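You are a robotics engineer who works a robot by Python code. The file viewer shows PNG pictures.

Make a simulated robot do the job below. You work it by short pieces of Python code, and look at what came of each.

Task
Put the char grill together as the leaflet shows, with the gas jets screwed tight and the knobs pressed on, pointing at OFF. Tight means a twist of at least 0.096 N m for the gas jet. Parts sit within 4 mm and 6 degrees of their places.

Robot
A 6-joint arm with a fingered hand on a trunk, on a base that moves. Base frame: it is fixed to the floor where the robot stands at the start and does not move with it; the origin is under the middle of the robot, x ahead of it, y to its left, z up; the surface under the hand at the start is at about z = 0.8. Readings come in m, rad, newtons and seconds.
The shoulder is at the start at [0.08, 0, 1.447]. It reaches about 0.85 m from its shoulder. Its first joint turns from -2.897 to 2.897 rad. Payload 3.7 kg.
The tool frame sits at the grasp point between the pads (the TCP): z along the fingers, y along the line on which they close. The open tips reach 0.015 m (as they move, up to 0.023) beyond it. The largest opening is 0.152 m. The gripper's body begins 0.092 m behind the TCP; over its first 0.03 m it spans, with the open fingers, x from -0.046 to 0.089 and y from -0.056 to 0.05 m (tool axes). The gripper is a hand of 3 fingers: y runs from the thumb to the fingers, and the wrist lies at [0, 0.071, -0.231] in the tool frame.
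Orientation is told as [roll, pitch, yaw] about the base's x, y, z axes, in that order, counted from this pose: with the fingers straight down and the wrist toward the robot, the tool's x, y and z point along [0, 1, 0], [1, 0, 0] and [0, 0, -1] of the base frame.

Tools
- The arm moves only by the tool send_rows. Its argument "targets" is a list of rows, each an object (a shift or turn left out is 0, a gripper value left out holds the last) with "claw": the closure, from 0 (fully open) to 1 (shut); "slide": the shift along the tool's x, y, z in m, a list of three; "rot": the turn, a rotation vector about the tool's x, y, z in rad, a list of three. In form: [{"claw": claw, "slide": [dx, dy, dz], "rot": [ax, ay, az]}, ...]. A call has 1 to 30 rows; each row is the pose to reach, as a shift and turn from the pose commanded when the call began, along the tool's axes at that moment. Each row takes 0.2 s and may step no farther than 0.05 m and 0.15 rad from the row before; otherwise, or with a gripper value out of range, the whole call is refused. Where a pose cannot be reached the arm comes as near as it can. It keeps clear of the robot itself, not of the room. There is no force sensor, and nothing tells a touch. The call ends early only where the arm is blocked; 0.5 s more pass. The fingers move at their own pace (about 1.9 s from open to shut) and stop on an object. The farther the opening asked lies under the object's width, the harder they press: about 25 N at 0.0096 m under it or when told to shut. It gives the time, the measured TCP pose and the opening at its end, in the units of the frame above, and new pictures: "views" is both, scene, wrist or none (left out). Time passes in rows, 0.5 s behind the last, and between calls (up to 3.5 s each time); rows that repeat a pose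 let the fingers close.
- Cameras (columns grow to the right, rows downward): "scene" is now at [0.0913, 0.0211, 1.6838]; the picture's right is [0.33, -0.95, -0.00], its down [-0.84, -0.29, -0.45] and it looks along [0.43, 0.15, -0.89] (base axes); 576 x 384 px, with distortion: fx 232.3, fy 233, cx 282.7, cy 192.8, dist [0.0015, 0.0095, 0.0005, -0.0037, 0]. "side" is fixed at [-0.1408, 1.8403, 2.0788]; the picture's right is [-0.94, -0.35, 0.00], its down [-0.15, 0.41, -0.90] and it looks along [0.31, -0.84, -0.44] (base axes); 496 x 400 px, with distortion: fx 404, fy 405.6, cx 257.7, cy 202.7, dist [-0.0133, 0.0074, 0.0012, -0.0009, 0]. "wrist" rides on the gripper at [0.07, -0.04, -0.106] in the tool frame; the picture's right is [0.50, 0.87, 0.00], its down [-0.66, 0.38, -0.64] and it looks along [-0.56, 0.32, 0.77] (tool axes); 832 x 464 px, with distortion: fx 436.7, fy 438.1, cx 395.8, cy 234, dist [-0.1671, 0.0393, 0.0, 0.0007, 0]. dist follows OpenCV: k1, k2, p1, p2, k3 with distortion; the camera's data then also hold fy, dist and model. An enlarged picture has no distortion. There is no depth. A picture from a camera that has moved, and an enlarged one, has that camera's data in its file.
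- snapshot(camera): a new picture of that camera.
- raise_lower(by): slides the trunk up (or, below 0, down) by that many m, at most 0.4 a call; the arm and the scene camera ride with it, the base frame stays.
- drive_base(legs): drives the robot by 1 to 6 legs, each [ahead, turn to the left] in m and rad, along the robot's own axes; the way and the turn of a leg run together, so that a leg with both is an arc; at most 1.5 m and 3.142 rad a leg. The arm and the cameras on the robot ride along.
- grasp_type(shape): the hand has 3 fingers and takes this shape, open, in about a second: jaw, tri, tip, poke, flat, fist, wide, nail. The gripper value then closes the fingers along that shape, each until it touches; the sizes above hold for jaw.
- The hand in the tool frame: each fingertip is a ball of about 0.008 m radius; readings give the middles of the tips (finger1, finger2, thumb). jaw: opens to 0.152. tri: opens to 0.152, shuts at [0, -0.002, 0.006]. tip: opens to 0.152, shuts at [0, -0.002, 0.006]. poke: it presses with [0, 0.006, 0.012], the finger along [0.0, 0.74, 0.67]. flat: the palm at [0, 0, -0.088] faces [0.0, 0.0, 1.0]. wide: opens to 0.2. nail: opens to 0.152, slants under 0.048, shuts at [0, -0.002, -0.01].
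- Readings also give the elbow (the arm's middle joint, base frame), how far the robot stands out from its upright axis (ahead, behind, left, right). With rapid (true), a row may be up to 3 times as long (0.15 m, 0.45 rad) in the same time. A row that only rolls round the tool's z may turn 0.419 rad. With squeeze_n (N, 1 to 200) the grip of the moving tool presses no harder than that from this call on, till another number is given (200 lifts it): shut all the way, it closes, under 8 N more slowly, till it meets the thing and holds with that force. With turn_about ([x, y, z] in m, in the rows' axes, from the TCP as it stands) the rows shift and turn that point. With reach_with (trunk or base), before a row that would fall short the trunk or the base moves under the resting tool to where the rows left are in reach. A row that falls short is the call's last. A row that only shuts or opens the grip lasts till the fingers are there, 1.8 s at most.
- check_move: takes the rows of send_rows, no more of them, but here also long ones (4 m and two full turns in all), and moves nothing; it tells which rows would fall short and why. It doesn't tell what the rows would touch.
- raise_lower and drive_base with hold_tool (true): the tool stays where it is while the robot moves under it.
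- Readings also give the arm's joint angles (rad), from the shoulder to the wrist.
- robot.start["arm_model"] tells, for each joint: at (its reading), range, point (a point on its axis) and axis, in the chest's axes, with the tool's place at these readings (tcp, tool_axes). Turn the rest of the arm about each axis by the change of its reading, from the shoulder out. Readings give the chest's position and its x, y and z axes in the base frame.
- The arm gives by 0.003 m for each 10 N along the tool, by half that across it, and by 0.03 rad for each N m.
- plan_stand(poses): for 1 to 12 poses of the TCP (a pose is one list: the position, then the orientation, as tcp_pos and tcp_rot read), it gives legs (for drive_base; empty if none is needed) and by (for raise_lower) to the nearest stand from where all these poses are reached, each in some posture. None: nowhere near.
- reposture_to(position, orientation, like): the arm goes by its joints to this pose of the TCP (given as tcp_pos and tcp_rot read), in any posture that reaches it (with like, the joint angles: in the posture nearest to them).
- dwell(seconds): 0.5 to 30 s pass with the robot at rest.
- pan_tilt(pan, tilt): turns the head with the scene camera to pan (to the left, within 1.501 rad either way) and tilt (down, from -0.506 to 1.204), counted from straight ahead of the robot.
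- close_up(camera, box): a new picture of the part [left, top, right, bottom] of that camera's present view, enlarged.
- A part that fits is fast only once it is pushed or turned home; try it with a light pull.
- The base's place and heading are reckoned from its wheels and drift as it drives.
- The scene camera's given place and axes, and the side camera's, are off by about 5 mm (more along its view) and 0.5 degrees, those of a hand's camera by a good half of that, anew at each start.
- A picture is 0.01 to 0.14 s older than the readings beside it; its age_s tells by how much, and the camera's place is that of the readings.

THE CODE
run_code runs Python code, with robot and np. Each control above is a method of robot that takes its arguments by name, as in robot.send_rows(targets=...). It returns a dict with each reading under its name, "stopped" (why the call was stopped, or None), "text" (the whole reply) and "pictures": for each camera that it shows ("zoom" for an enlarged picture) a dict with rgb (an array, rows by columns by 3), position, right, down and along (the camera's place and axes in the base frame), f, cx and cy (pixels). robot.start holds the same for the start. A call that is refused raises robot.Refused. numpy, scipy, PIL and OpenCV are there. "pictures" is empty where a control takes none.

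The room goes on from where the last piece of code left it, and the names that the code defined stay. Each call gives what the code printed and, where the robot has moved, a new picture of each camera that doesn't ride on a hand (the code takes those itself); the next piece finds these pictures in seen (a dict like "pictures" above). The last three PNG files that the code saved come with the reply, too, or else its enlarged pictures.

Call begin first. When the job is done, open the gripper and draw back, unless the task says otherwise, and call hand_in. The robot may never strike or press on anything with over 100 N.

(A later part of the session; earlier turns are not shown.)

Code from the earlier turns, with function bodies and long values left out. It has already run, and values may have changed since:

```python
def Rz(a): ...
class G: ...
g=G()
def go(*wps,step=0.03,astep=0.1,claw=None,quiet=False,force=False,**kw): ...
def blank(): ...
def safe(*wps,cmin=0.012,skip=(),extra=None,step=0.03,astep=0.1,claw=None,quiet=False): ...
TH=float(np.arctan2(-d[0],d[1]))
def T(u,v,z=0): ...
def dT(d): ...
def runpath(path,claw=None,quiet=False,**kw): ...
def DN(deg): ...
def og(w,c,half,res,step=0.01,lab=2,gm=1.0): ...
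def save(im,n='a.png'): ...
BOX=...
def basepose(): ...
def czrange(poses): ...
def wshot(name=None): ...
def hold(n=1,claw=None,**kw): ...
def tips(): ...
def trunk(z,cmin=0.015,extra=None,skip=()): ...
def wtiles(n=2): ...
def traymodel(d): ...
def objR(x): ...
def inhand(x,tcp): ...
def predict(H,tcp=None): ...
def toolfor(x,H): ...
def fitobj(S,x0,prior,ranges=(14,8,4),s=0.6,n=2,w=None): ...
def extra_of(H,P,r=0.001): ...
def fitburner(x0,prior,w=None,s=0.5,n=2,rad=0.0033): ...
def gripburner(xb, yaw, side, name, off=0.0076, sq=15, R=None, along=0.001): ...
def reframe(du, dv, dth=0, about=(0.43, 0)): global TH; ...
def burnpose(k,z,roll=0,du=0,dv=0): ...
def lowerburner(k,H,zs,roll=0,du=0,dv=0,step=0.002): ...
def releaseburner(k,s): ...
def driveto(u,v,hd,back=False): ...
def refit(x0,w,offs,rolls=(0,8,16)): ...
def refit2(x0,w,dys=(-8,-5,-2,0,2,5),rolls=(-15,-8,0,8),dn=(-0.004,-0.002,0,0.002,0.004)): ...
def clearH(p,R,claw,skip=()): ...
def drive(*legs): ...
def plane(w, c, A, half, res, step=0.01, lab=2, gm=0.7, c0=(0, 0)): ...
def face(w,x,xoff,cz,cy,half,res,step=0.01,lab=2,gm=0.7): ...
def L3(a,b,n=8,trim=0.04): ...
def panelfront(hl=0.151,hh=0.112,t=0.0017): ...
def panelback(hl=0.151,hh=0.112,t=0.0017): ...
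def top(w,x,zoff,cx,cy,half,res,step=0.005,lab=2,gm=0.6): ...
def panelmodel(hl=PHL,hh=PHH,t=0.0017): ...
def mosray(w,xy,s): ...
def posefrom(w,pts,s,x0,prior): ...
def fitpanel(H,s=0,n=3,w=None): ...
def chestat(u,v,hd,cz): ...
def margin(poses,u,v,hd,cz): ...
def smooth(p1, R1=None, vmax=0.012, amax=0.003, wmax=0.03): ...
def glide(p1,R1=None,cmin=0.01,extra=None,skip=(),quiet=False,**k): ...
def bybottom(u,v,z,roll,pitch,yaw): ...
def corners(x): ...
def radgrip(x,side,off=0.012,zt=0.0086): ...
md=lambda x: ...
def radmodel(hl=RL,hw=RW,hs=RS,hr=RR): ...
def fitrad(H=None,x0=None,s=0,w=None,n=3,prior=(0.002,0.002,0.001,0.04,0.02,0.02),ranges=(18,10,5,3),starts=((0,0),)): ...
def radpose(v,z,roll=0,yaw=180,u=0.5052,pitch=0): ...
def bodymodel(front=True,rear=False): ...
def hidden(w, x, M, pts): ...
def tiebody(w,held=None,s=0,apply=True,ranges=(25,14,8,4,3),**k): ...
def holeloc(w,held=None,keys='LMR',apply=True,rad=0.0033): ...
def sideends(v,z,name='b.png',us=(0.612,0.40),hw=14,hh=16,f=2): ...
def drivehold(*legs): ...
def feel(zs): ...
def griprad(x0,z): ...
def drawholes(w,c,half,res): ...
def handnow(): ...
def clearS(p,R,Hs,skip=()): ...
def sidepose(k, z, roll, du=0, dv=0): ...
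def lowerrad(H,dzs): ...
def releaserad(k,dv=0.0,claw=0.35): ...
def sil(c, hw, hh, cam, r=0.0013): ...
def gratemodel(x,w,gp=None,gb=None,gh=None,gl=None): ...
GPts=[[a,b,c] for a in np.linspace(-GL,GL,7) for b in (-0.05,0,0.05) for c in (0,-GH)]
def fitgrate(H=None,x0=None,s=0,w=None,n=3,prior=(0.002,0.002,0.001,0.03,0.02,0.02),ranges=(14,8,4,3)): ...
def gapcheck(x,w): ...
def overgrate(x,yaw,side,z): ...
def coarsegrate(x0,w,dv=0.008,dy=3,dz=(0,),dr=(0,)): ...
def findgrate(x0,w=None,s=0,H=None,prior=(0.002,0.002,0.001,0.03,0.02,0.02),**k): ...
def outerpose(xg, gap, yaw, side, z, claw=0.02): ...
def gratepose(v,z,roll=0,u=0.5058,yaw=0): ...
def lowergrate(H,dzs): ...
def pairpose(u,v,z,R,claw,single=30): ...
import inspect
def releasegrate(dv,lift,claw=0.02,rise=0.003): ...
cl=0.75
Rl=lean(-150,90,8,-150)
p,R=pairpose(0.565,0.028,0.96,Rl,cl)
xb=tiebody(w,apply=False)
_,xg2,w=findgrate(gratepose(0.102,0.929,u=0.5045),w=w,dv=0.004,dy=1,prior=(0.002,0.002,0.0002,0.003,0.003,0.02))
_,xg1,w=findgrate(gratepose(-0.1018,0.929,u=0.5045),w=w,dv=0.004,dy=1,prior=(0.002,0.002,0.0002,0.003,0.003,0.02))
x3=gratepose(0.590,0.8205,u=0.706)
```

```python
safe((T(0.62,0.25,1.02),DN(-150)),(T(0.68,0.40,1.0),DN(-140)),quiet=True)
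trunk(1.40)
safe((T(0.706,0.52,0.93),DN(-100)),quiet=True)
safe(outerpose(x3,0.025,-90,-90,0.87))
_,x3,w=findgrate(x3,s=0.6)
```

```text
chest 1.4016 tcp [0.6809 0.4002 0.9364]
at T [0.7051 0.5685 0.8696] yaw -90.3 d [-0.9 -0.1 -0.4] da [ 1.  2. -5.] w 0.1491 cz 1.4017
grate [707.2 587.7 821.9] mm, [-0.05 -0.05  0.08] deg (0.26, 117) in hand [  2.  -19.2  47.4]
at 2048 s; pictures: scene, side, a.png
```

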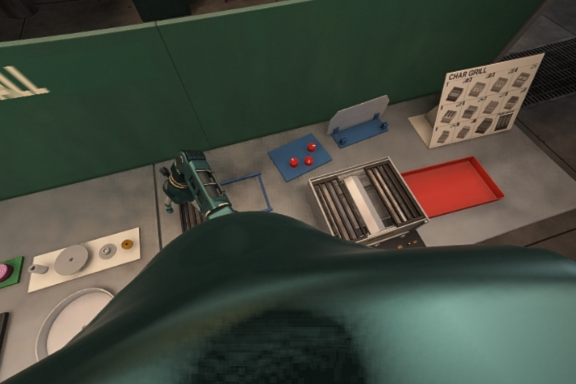

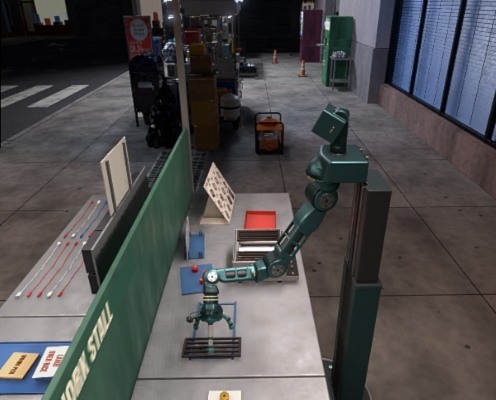

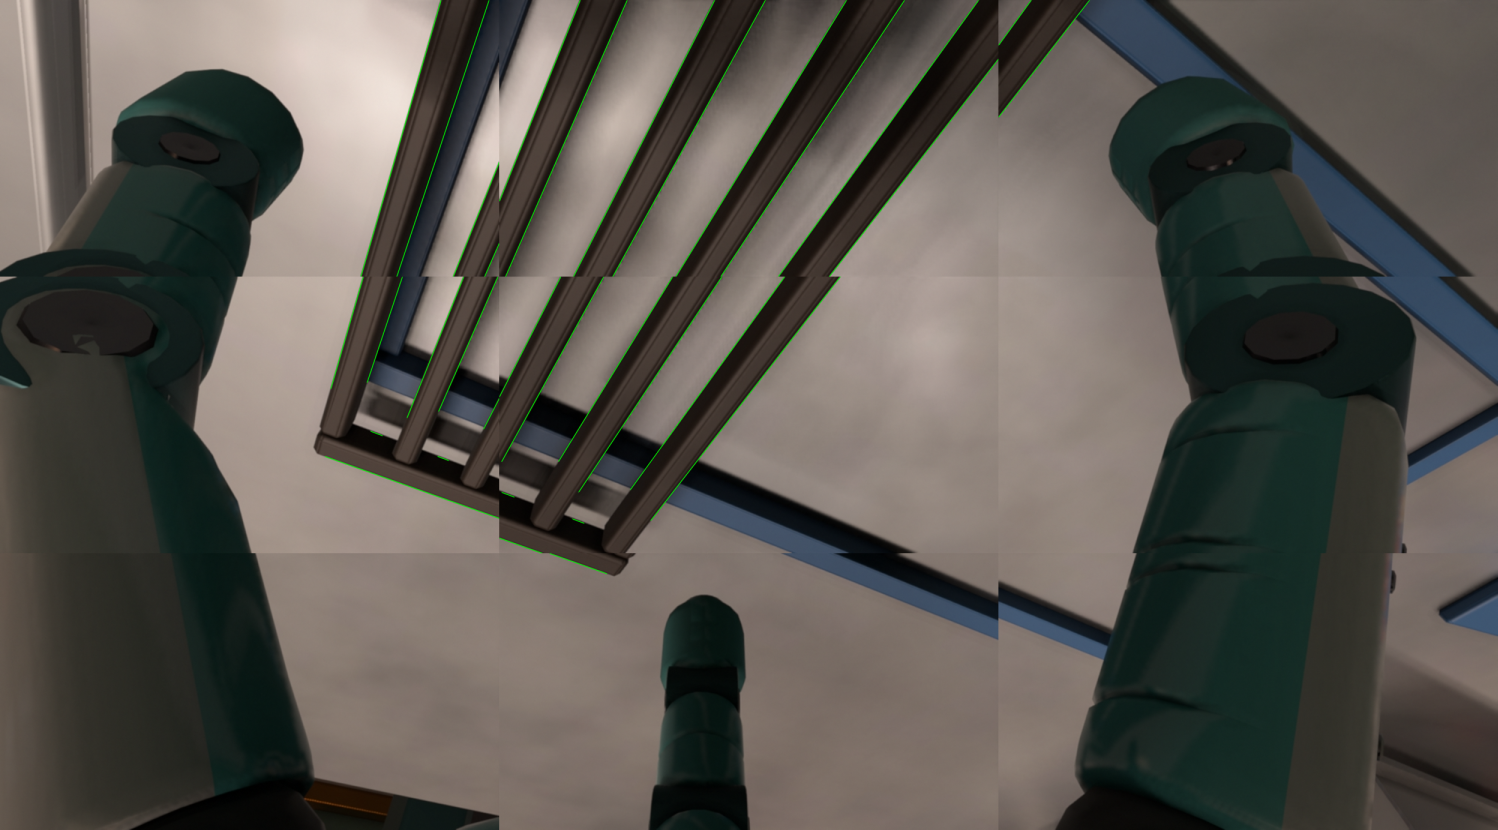

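```python
def takegrate(x,yaw,side,ztop=None):
    runpath(smooth(*outerpose(x,0.023,yaw,side,0.842)),quiet=True)
    _,x,w=fitgrate(None,x0=x,ranges=(9,6,4,3)); gapcheck(x,w); g.free=False
    zt=x[2] if ztop is None else ztop
    for z in (zt+0.010,zt+0.004,zt+0.0007):
        runpath(smooth(*outerpose(x,0.023,yaw,side,z),vmax=0.003,amax=0.001),quiet=True); wshot(); print(round(z,4),'give',(dT(g.cp-g.p)*1000).round(1))
        if g.cp[2]-g.p[2]>0.0025: raise RuntimeError('contact')
    _,x,w=fitgrate(None,x0=x,ranges=(9,6,4,3)); Q=gapcheck(x,w)
    hold(3,0.06)
    runpath(smooth(g.p+[0,0,-0.0012],vmax=0.002,amax=0.001),quiet=True); wshot(); print('give',(dT(g.cp-g.p)*1000).round(1))
    hold(6,1.0,squeeze_n=15); print(tips())
    H,x,w=fitgrate(None,x0=x,ranges=(12,6,4,3)); gapcheck(x,w)
    runpath(smooth(g.p+[0,0,0.008],vmax=0.002,amax=0.001),quiet=True); g.free=True
    H,x,w=fitgrate(H,s=0.6); gapcheck(x,w); print(tips())
    return H,x
Hg,xx=takegrate(x3,-90,-90)
```

```text
grate [708.4 588.1 820.5] mm, [ 0.13  0.21 -0.18] deg (0.48, 122) in hand [  1.2 -20.9  22. ] 
   tips in grate axes [[71.0, -60.8, 16.2], [-73.2, -62.2, 15.8], [-1.4, 62.1, 15.8]]
0.8305 give [-1.1  0.8  0.3]
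0.8245 give [-0.1 -0.6  0.8]
0.8212 give [ 0.9 -1.3  1.2]
grate [707.7 587.2 821. ] mm, [-0.08  0.17 -0.12] deg (0.48, 113) in hand [ -1.5 -20.8   1.3] 
   tips in grate axes [[72.7, -62.1, -5.4], [-70.3, -63.1, -4.4], [1.5, 62.1, -4.8]]
give [ 0.2 -1.   0. ]
tips [[55.4, 31.4, 7.0], [-57.5, 33.0, 8.3], [-0.2, -79.2, 6.4]] circle c [-1.6 -9.2] r 70.0 w 123.9
grate [697.  587.9 821.6] mm, [ 0.4  -2.6  -0.75] deg (1.17, 104) in hand [-11.3 -21.9  -1.6] 
   tips in grate axes [[66.9, -52.5, -11.1], [-45.9, -55.6, -7.4], [9.9, 57.4, -9.0]]
grate [704.  590.3 830.7] mm, [ 1.01 -2.4  -1.29] deg (1.03, 94) in hand [ -4.3 -22.6  -3.4] change [ 6.9 -0.8 -1.7] [ 0.5  0.1 -0.4]
   tips in grate axes [[60.2, -54.0, -11.9], [-50.5, -57.0, -6.8], [2.6, 55.8, -10.3]]
tips [[55.3, 32.3, 7.0], [-55.6, 33.2, 6.6], [-0.2, -78.6, 5.8]] circle c [-0.5 -9.1] r 69.5 w 121.2
at 2060 s; pictures: scene, side, a.png
```

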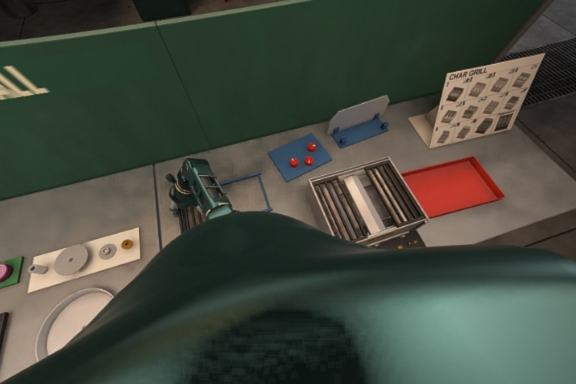

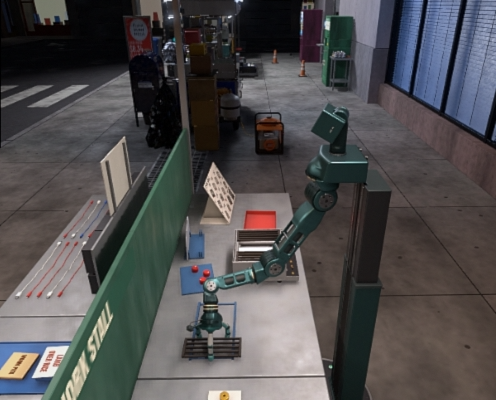

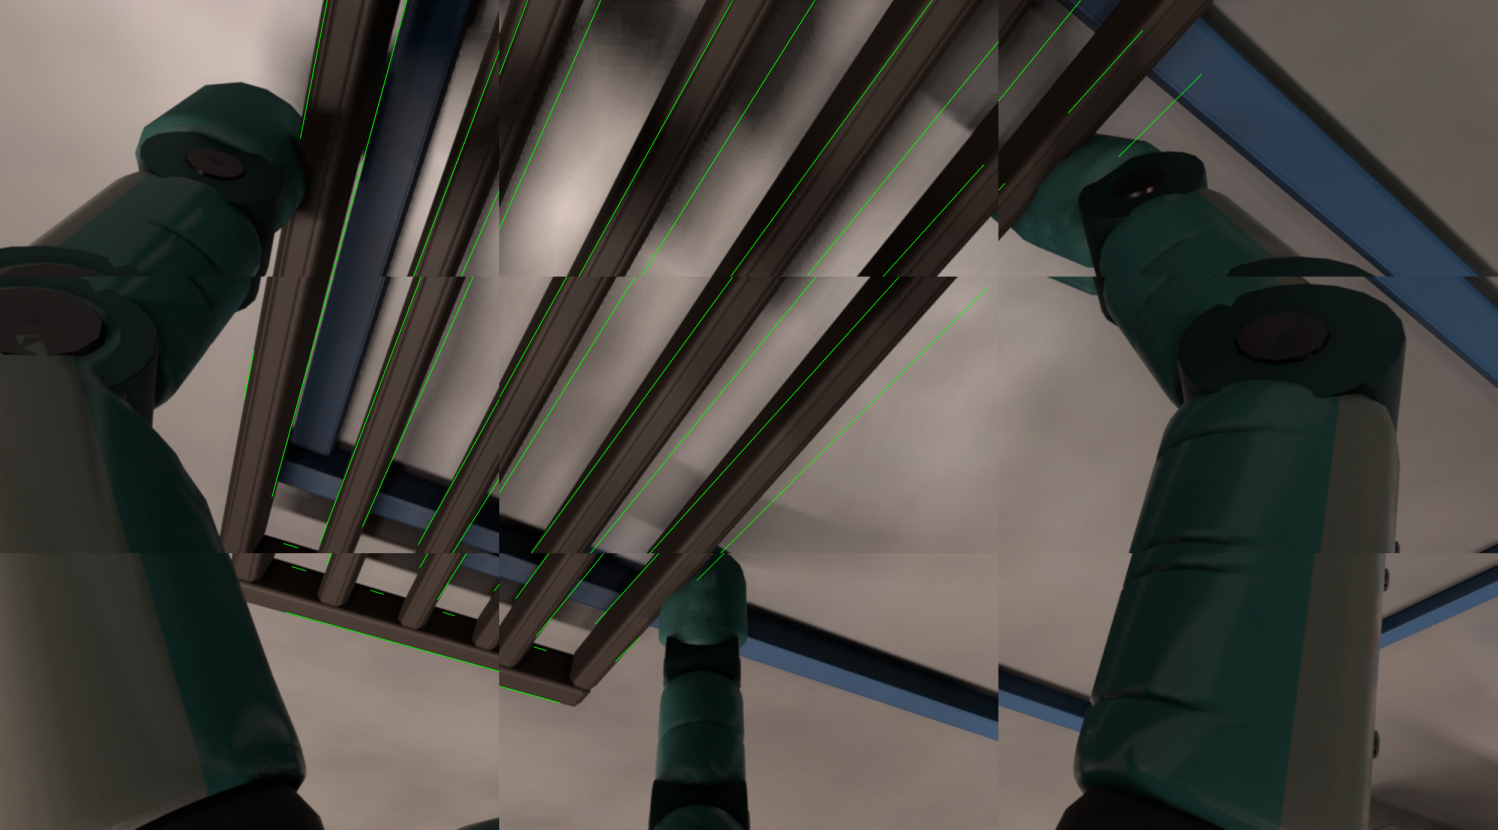

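```python
Hg,xx,w=findgrate(gratepose(0.591,0.828,u=0.7077),dv=0.005,dy=1,dz=(-0.001,0,0.001),s=0.6); gapcheck(xx,w)
runpath(smooth(g.p+[0,0,0.007],vmax=0.003,amax=0.001),quiet=True)
Hg,xx,w=fitgrate(Hg,ranges=(6,4,3))
```

```text
grate [706.2 591.8 827.4] mm, [ 0.45 -0.25 -0.1 ] deg (0.5, 108) in hand [ -2.1 -24.2  -0.2] 
   tips in grate axes [[57.4, -56.6, -6.9], [-53.5, -57.4, -6.0], [2.0, 54.4, -6.4]]
grate [706.1 591.3 834.8] mm, [ 0.49 -0.32 -0.09] deg (0.49, 109) in hand [ -2.2 -24.1  -0.2] change [-0.   0.1  0. ] [ 0.1 -0.1  0. ]
at 2062 s; pictures: scene, side, a.png
```

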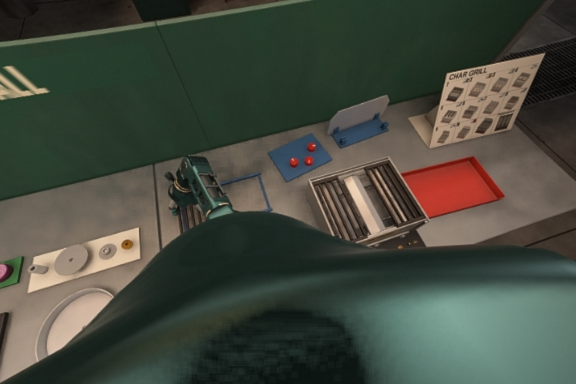

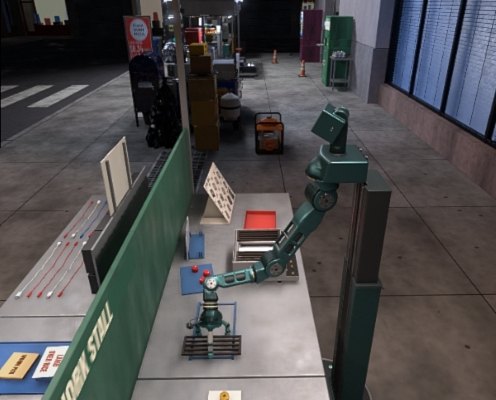

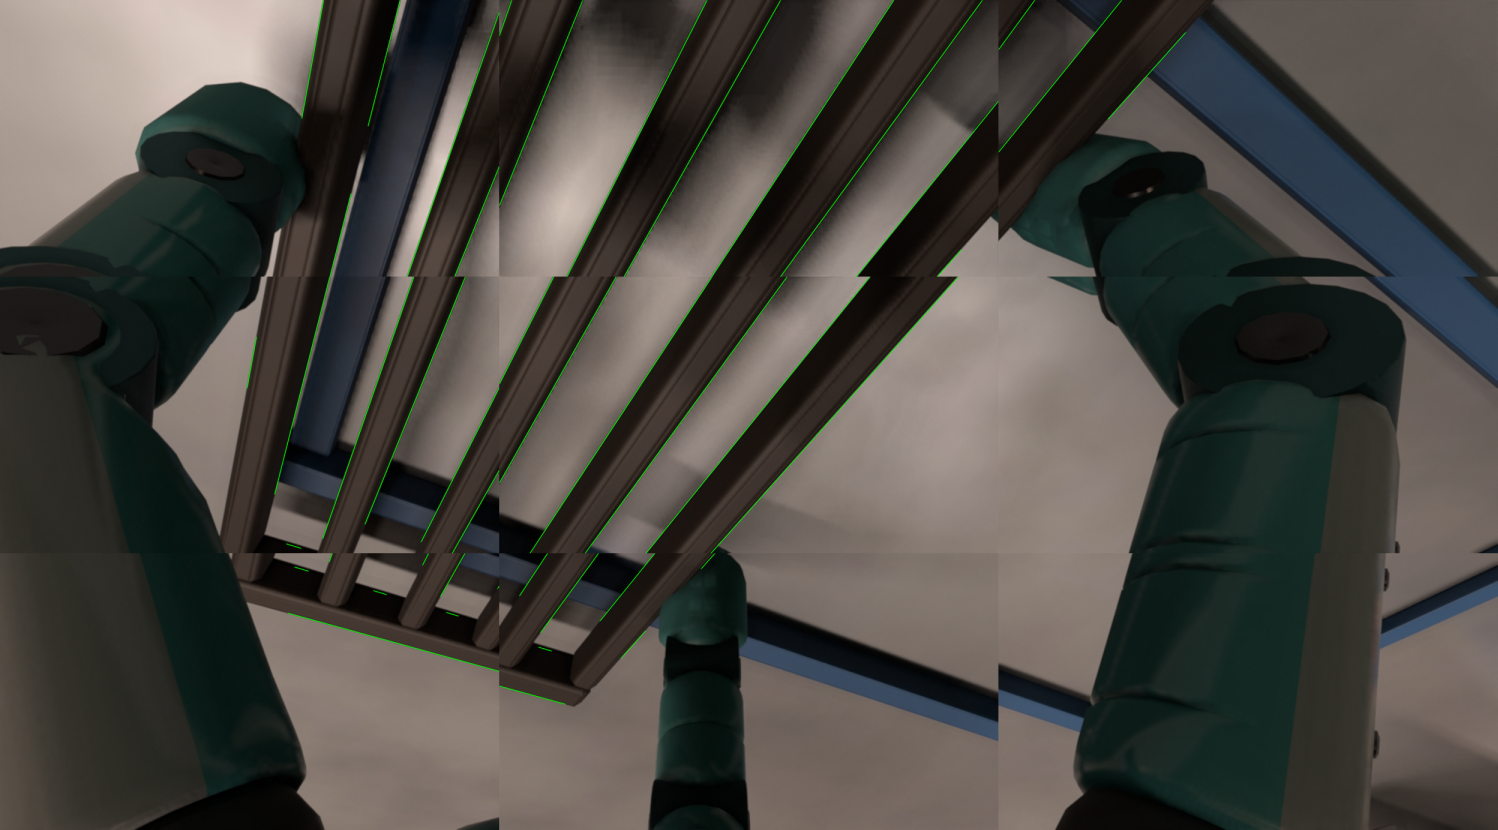

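```python
p,R=toolfor(gratepose(0.45,0.835,u=0.7065),Hg); glide(p,R,cmin=0.0,extra=extra_of(Hg,GPts),skip=('grates',),vmax=0.012,amax=0.002)
xx,w=lowergrate(Hg,[0.008,0.012,0.014,0.0155,0.017,0.0185])
releasegrate(0.004,0.002)
go((g.p+[0,0,0.02],None),quiet=True)
x3=xx.copy(); x3[2]=0.8205; x3[3:5]=0
safe(outerpose(x3,0.023,-150,90,0.88),cmin=0.01)
trunk(1.465)
safe(outerpose(x3,0.023,-150,90,0.865))
_,x3,w=findgrate(x3,s=0.6)
```

```text
at T [0.7098 0.4266 0.8356] yaw -89.9 d [1.2 0.7 0.5] da [-0.  2.  2.] w 0.1213 cz 1.4013
grate [706.4 450.9 826.2] mm, [-0.23  0.26  0.15] deg (0.5, 110) in hand [ -2.1 -24.1   0.2] change [ 0.1 -0.1  0.4] [-0.2  0.1  0. ]
   dz 0.008 give [-0.4  0.7 -0.5]
grate [706.  450.5 822.7] mm, [-0.12  0.06  0.17] deg (0.5, 110) in hand [ -2.4 -24.1   0.4] change [-0.2 -0.1  0.6] [-0.1 -0.1  0. ]
   dz 0.012 give [-0.5  0.3  0.2]
grate [706.  451.2 821.8] mm, [-0.04  0.09  0.1 ] deg (0.49, 110) in hand [ -2.2 -24.2   0.2] change [ 0.  -0.1  0.3] [-0.1  0.   0. ]
   dz 0.014 give [-0.8  0.9  0.9]
grate [705.6 451.  821.7] mm, [-0.04  0.05  0.04] deg (0.5, 110) in hand [ -2.2 -24.1  -0.1] change [-0.1 -0.   0.1] [-0.1 -0.   0. ]
   dz 0.0155 give [-1.1  0.8  2.1]
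tips [[71.8, 41.0, 6.9], [-72.8, 41.4, 6.6], [-0.7, -83.3, 6.6]] circle c [-0.6 -0.1] r 83.2 w 149.8
at T [0.7062 0.4718 0.8801] yaw -150.1 d [0.6 0.3 0.1] da [ 2.  3. -3.] w 0.1498 cz 1.4022
chest 1.4643 tcp [0.7057 0.472  0.9426]
at T [0.706  0.4715 0.8663] yaw -149.9 d [0.4 0.1 1.3] da [ 1. -0.  1.] w 0.1498 cz 1.4642
grate [705.9 449.5 820.2] mm, [ 0.15 -0.11  0.1 ] deg (0.38, 114) in hand [19.5 10.8 45.7]
at 2083 s; pictures: scene, side, a.png
```

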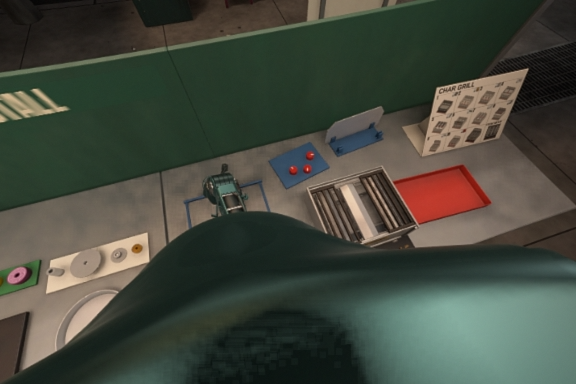

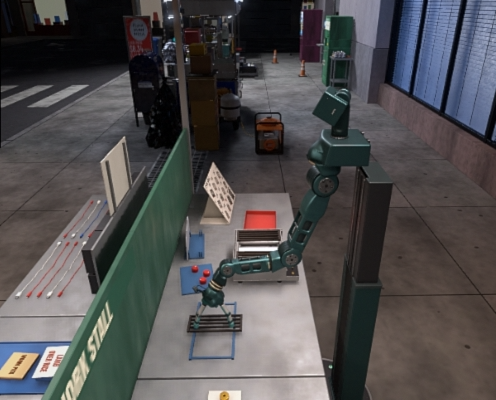

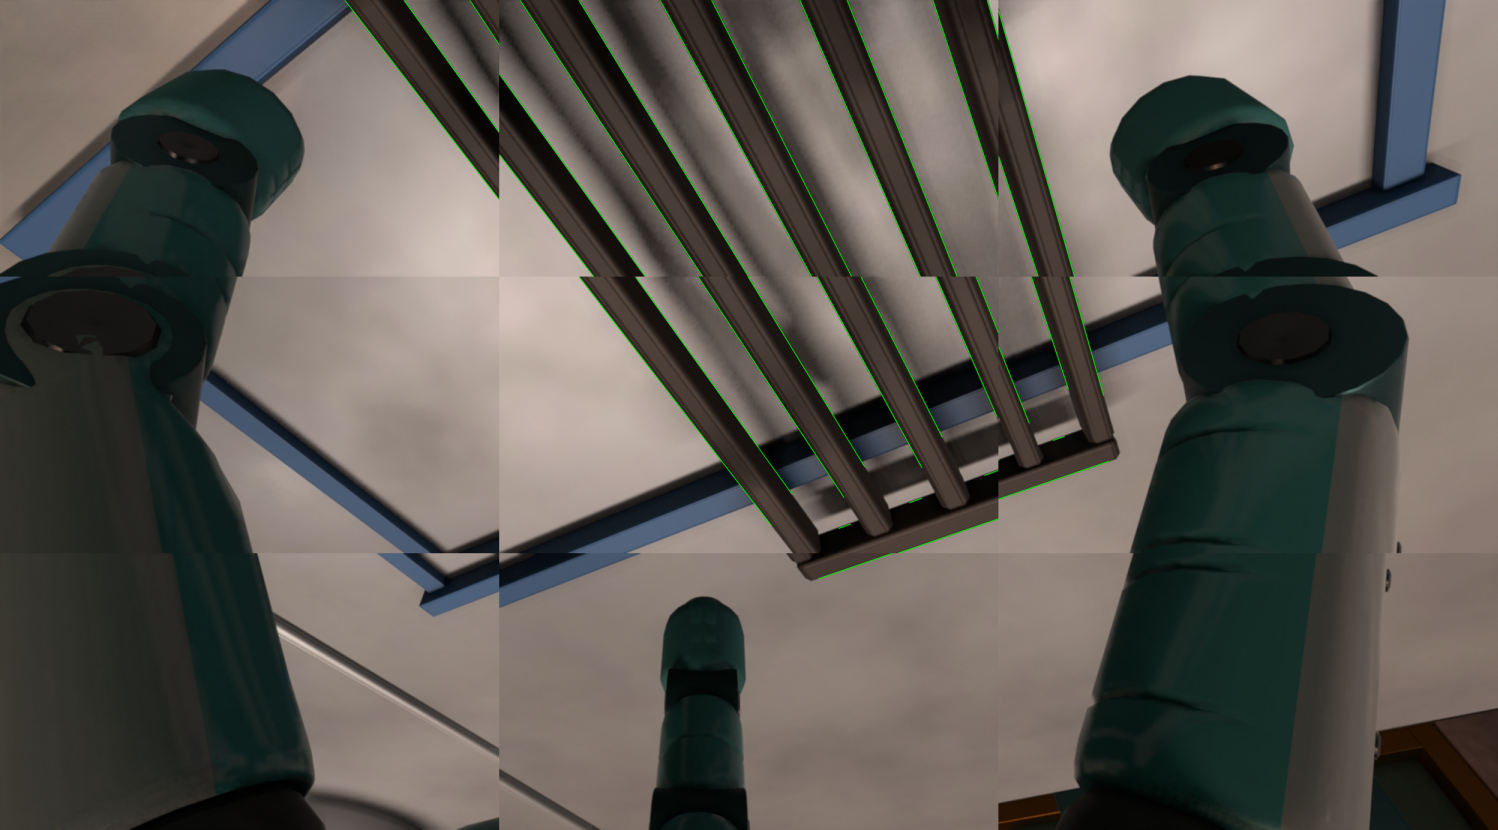

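```python
src=inspect.getsource(takegrate).replace("H,x,w=fitgrate(None,x0=x,ranges=(12,6,4,3)); gapcheck(x,w)","H,x,w=findgrate(x,dv=0.006,dy=1); gapcheck(x,w)").replace("H,x,w=fitgrate(H,s=0.6)","H,x,w=findgrate(predict(H,(g.p,g.R)),H=H,dv=0.004,dy=1,dz=(-0.001,0),s=0.6)")
exec(src)
Hg,xx=takegrate(x3,-150,90)
```

```text
grate [705.1 450.7 821.1] mm, [-0.04  0.05  0.23] deg (0.48, 122) in hand [16.2 10.1 21. ] 
   tips in grate axes [[0.9, -63.6, 14.1], [-71.2, 60.7, 15.6], [72.6, 61.1, 14.5]]
0.8311 give [ 0.1 -1.1 -0.5]
0.8251 give [ 0.4  0.1 -0.4]
0.8218 give [-0.1 -0.9  0.8]
grate [704.8 450.1 821.4] mm, [0.07 0.17 0.14] deg (0.52, 115) in hand [17.3 10.2  1.1] 
   tips in grate axes [[0.4, -62.6, -5.9], [-71.7, 61.7, -4.1], [72.1, 62.1, -5.4]]
give [-0.2 -0.2 -0.6]
tips [[69.0, 40.4, 7.0], [-53.7, 30.8, 6.9], [0.1, -62.9, 6.8]] circle c [10.   5.1] r 68.7 w 127.0
grate [706.  448.7 821. ] mm, [0.14 0.48 0.66] deg (0.4, 102) in hand [21.3 11.1 -1. ] 
   tips in grate axes [[-1.8, -55.9, -8.2], [-54.2, 55.4, -8.3], [53.8, 55.1, -7.0]]
grate [705.9 445.  827.8] mm, [-1.37  0.95  0.24] deg (0.5, 104) in hand [22.8 12.3  0.3] change [1.5 1.2 1.3] [-1.2  0.3 -0.3]
   tips in grate axes [[-1.1, -55.0, -7.8], [-52.5, 55.4, -7.0], [51.7, 55.6, -5.0]]
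tips [[70.0, 40.9, 6.7], [-51.3, 30.3, 7.8], [0.6, -60.1, 7.5]] circle c [11.9  6.5] r 67.5 w 122.8
at 2096 s; pictures: scene, side, a.png
```

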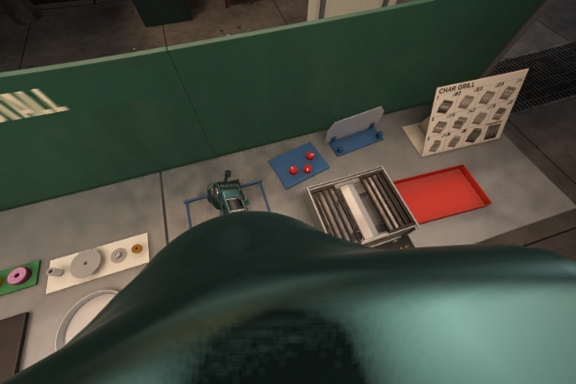

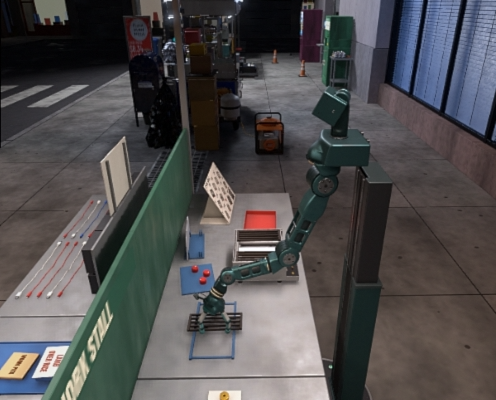

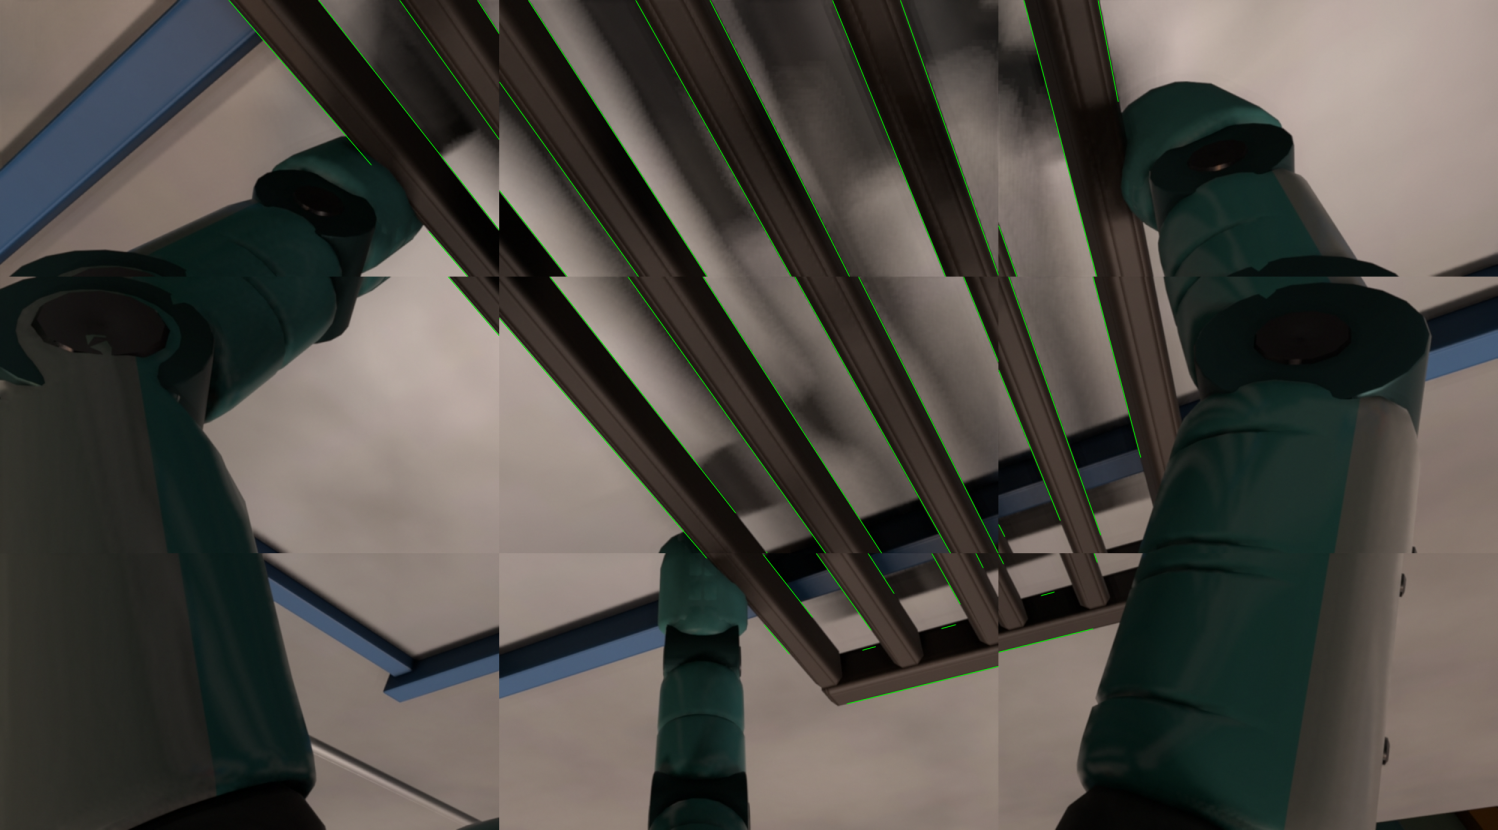

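```python
runpath(smooth(g.p+[0,0,0.02],vmax=0.004,amax=0.001),quiet=True)
H1,xx,w=fitgrate(Hg,ranges=(8,6,4,3)); 
assert np.linalg.norm(H1[0]-Hg[0])<0.002
Hg=H1; ex=extra_of(Hg,GPts)
p,R=toolfor(gratepose(0.445,0.975,u=0.705),Hg); glide(p,R,cmin=0.0,extra=ex,skip=('grates',),vmax=0.012,amax=0.002)
H1,xx,w=fitgrate(Hg,ranges=(8,6,4,3)); assert np.linalg.norm(H1[0]-Hg[0])<0.002
Hg=H1; ex=extra_of(Hg,GPts)
fin=toolfor(gratepose(-0.032,0.9364,roll=-8.6,u=0.505),Hg); print(czrange([fin]), clearS(*fin,handnow()))
p,R=toolfor(gratepose(-0.02,0.975,u=0.505),Hg); glide(p,R,cmin=0.015,extra=ex,vmax=0.014,amax=0.002)
p,R=toolfor(gratepose(-0.032,0.965,roll=-8.6,u=0.505),Hg); glide(p,R,cmin=0.004,extra=ex,vmax=0.005,amax=0.002,wmax=0.02)
H1,xx,w=fitgrate(Hg,ranges=(6,4,3),s=0.6)
sideends(0.0,0.945,us=(0.612,0.388))
```

```text
grate [705.9 444.7 847.6] mm, [-1.39  1.    0.19] deg (0.48, 104) in hand [22.9 12.5  0.3] change [0.  0.2 0. ] [-0.1  0.1 -0.1]
at T [0.7046 0.4701 0.9747] yaw -150.1 d [ 0.3 -0.9 -1.3] da [-6. -1. -3.] w 0.1222 cz 1.4625
grate [704.9 444.7 974.7] mm, [-0.12  0.02 -0.02] deg (0.47, 105) in hand [22.9 12.5  0.4] change [0.  0.1 0.1] [-0.1  0.   0. ]
[(1.35, 0.04), (1.36, 0.06), (1.37, 0.09), (1.38, 0.11), (1.39, 0.14), (1.4, 0.17), (1.41, 0.19), (1.42, 0.22), (1.43, 0.25), (1.44, 0.27), (1.45, 0.3), (1.46, 0.33), (1.47, 0.36), (1.48, 0.39)] [('rM', (-2.4, 11)), ('g1', (-0.4, 5)), ('rR', (12.1, 5))]
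at T [0.5041 0.0072 0.9767] yaw -150.1 d [-0.3  1.1  0.6] da [-3. -1. -3.] w 0.1217 cz 1.4632
at T [ 0.5043 -0.0058  0.9624] yaw -150.1 d [-0.1  0.3  0.2] da [ 6.  1. -3.] w 0.1216 cz 1.4632
grate [505.  -32.2 964.2] mm, [-8.72 -0.26  0.16] deg (0.49, 102) in hand [23.2 12.6  1.1] change [0.3 0.1 0.7] [-0.2 -0.3  0.1]
at 2118 s; pictures: scene, side, a.png, b.png
```

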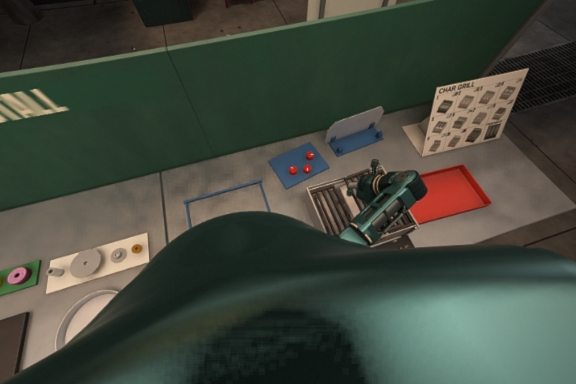

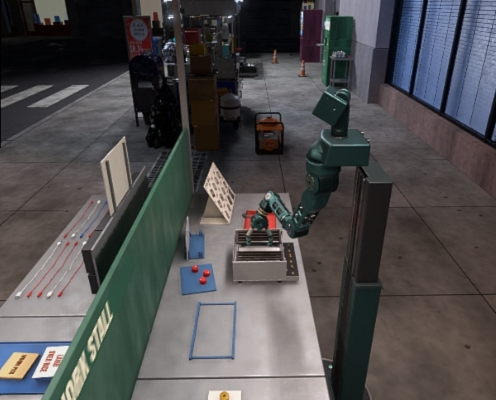

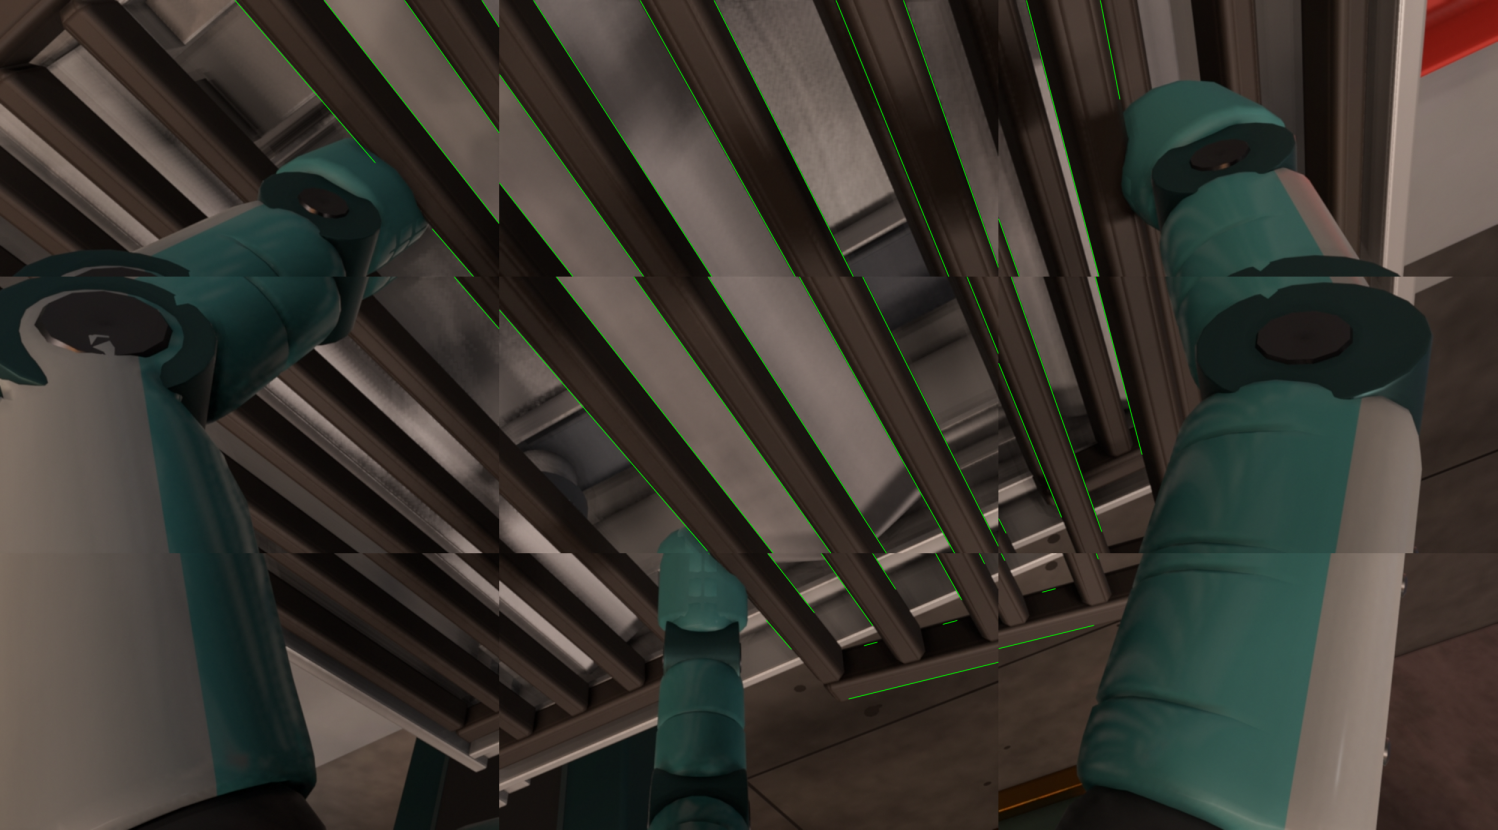

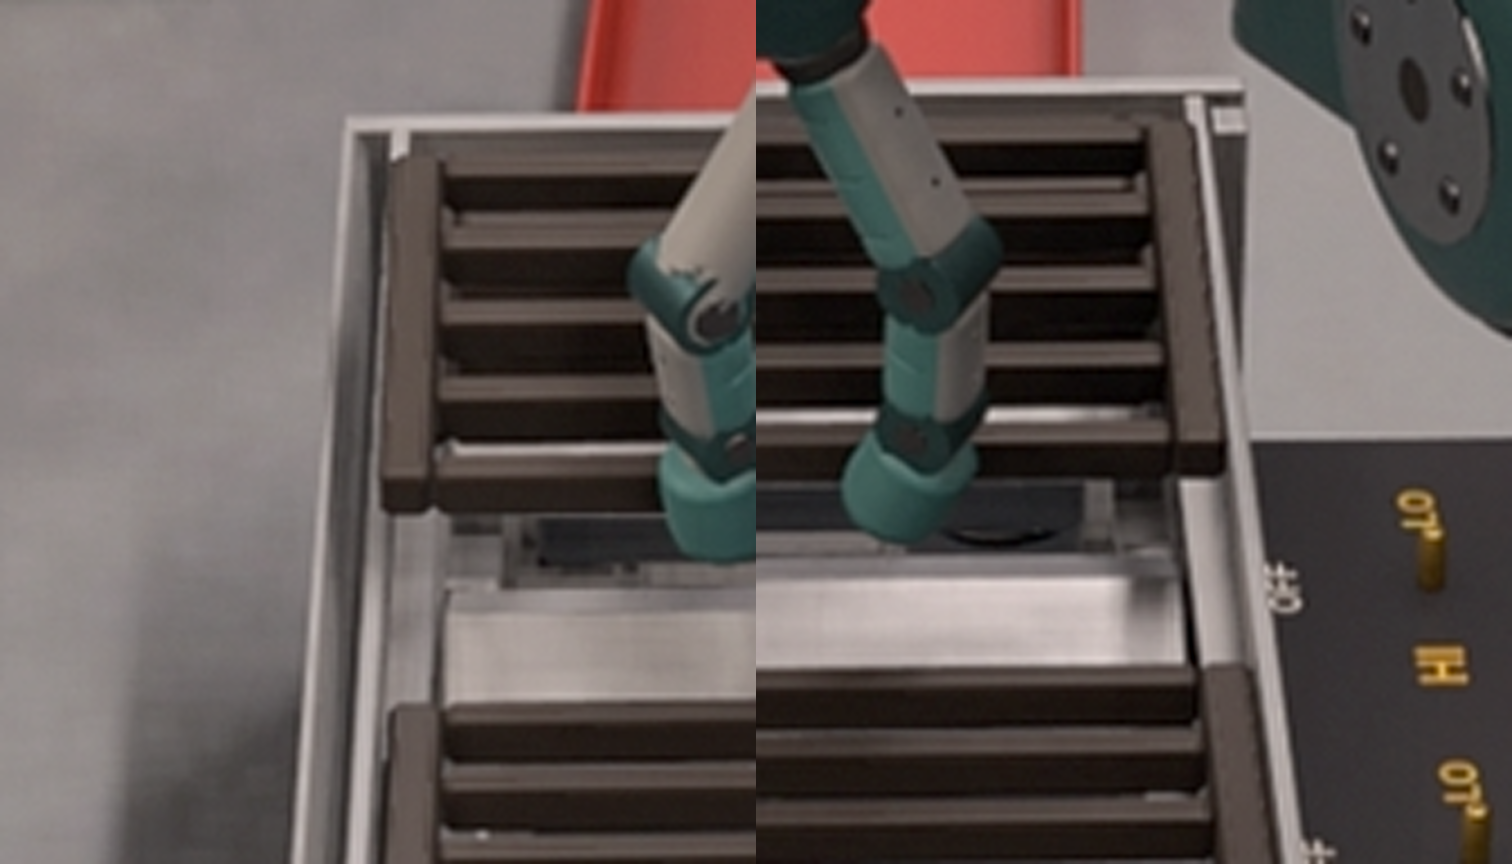

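```python
Hg=H1
runpath(smooth(g.p+Rz(TH)@[-0.0003,0,-0.0072],vmax=0.002,amax=0.001),quiet=True)
H1,xx,w=fitgrate(Hg,ranges=(5,4,3))
sideends(0.0,0.94,us=(0.612,0.388))
```

```text
grate [505.4 -32.2 956.9] mm, [-8.68 -0.1   0.2 ] deg (0.49, 103) in hand [23.5 12.1  1.1] change [ 0.3 -0.5  0.1] [0.  0.2 0.1]
at 2119 s; pictures: scene, side, b.png
```

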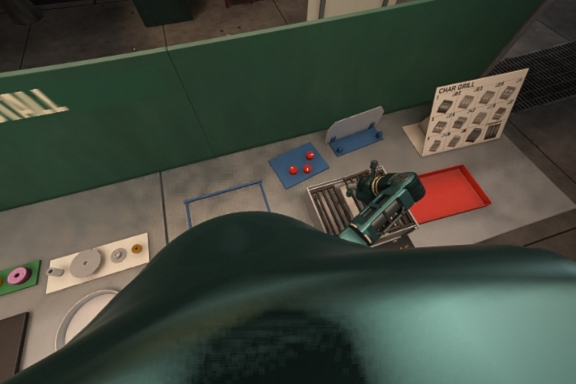

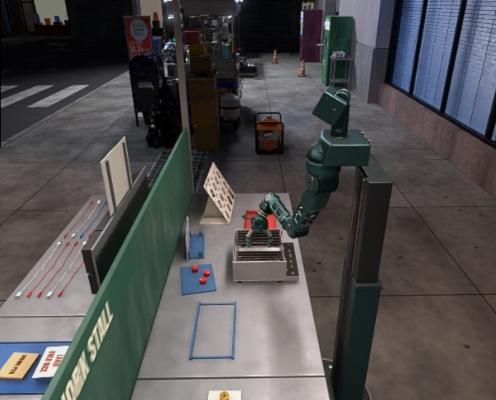

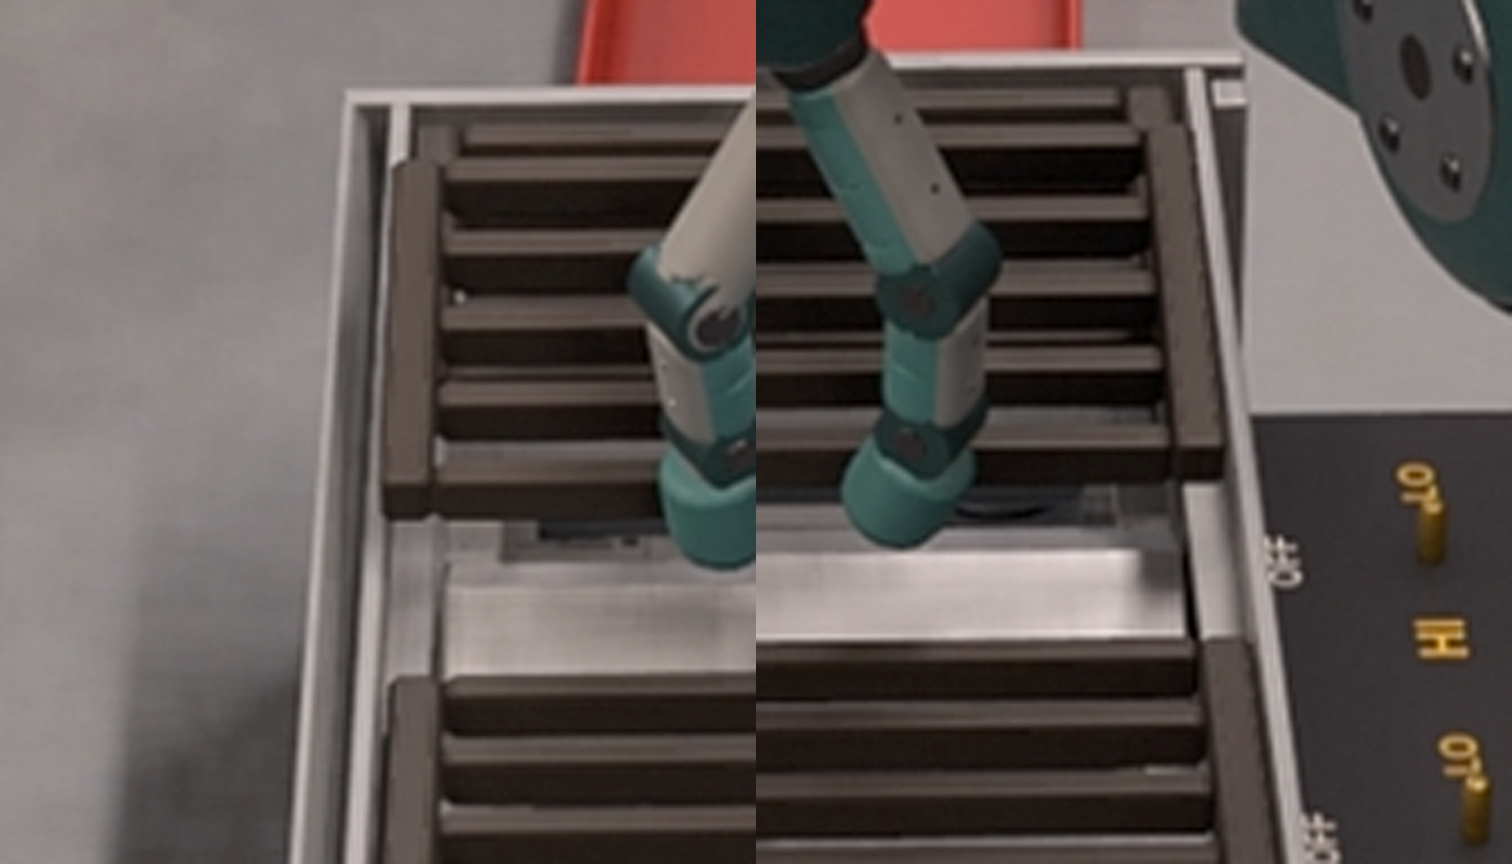

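```python
runpath(smooth(g.p+Rz(TH)@[-0.0012,0,0],Rz(np.radians(-0.15))@g.R,vmax=0.002,amax=0.001),quiet=True)
src=inspect.getsource(lowergrate).replace("ranges=(12,6,4,3)","ranges=(7,5,4,3)"); exec(src)
xx,w=lowergrate(Hg,[0.004,0.008,0.012,0.016,0.019,0.0205,0.022,0.0235])
sideends(0.0,0.935,us=(0.612,0.388))
```

```text
grate [504.5 -31.5 952.1] mm, [-8.33  0.17  0.17] deg (0.49, 103) in hand [23.8 11.5  1.3] change [ 0.6 -1.1  0.3] [0.1 0.4 0.2]
   dz 0.004 give [-0.4  0.5 -0.2]
grate [505.2 -31.5 948.1] mm, [-8.39  0.08  0.15] deg (0.48, 103) in hand [23.6 11.9  1.3] change [ 0.4 -0.7  0.2] [0.  0.3 0.1]
   dz 0.008 give [ 0.7  0.5 -0.3]
grate [504.9 -30.9 945.2] mm, [-8.51  0.09  0.12] deg (0.55, 102) in hand [23.8 11.6  1.1] change [ 0.6 -1.  -0. ] [-0.   0.3  0.1]
   dz 0.012 give [0.1 1.1 0.5]
grate [504.3 -31.7 940.6] mm, [-8.36 -0.    0.11] deg (0.52, 103) in hand [23.4 12.3  1.4] change [ 0.1 -0.3  0.4] [0.1 0.2 0.1]
   dz 0.016 give [0.3 0.3 0.4]
grate [504.6 -32.6 937.2] mm, [-8.47  0.03  0.09] deg (0.48, 103) in hand [23.4 12.2  1.3] change [ 0.2 -0.4  0.2] [0.  0.3 0.1]
   dz 0.019 give [ 0.6 -0.6 -0.2]
grate [504.7 -31.7 937.7] mm, [-8.8   0.25  0.07] deg (0.49, 102) in hand [23.5 12.   1.2] change [ 0.3 -0.6  0.1] [-0.1  0.5  0.1]
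   dz 0.0205 give [0.4 0.3 1.5]
grate [504.1 -31.  936.5] mm, [-9.26  0.19  0.18] deg (0.44, 101) in hand [23.5 12.2  1. ] change [ 0.3 -0.4 -0.1] [-0.3  0.4  0.1]
   dz 0.022 give [-0.   1.1  1.6]
grate [504.4 -31.  937.2] mm, [-9.66  0.16  0.16] deg (0.44, 102) in hand [23.4 12.2  0.6] change [ 0.2 -0.4 -0.5] [-0.4  0.5  0.1]
   dz 0.0235 give [0.3 0.9 3.2]
at 2128 s; pictures: scene, side, b.png
```

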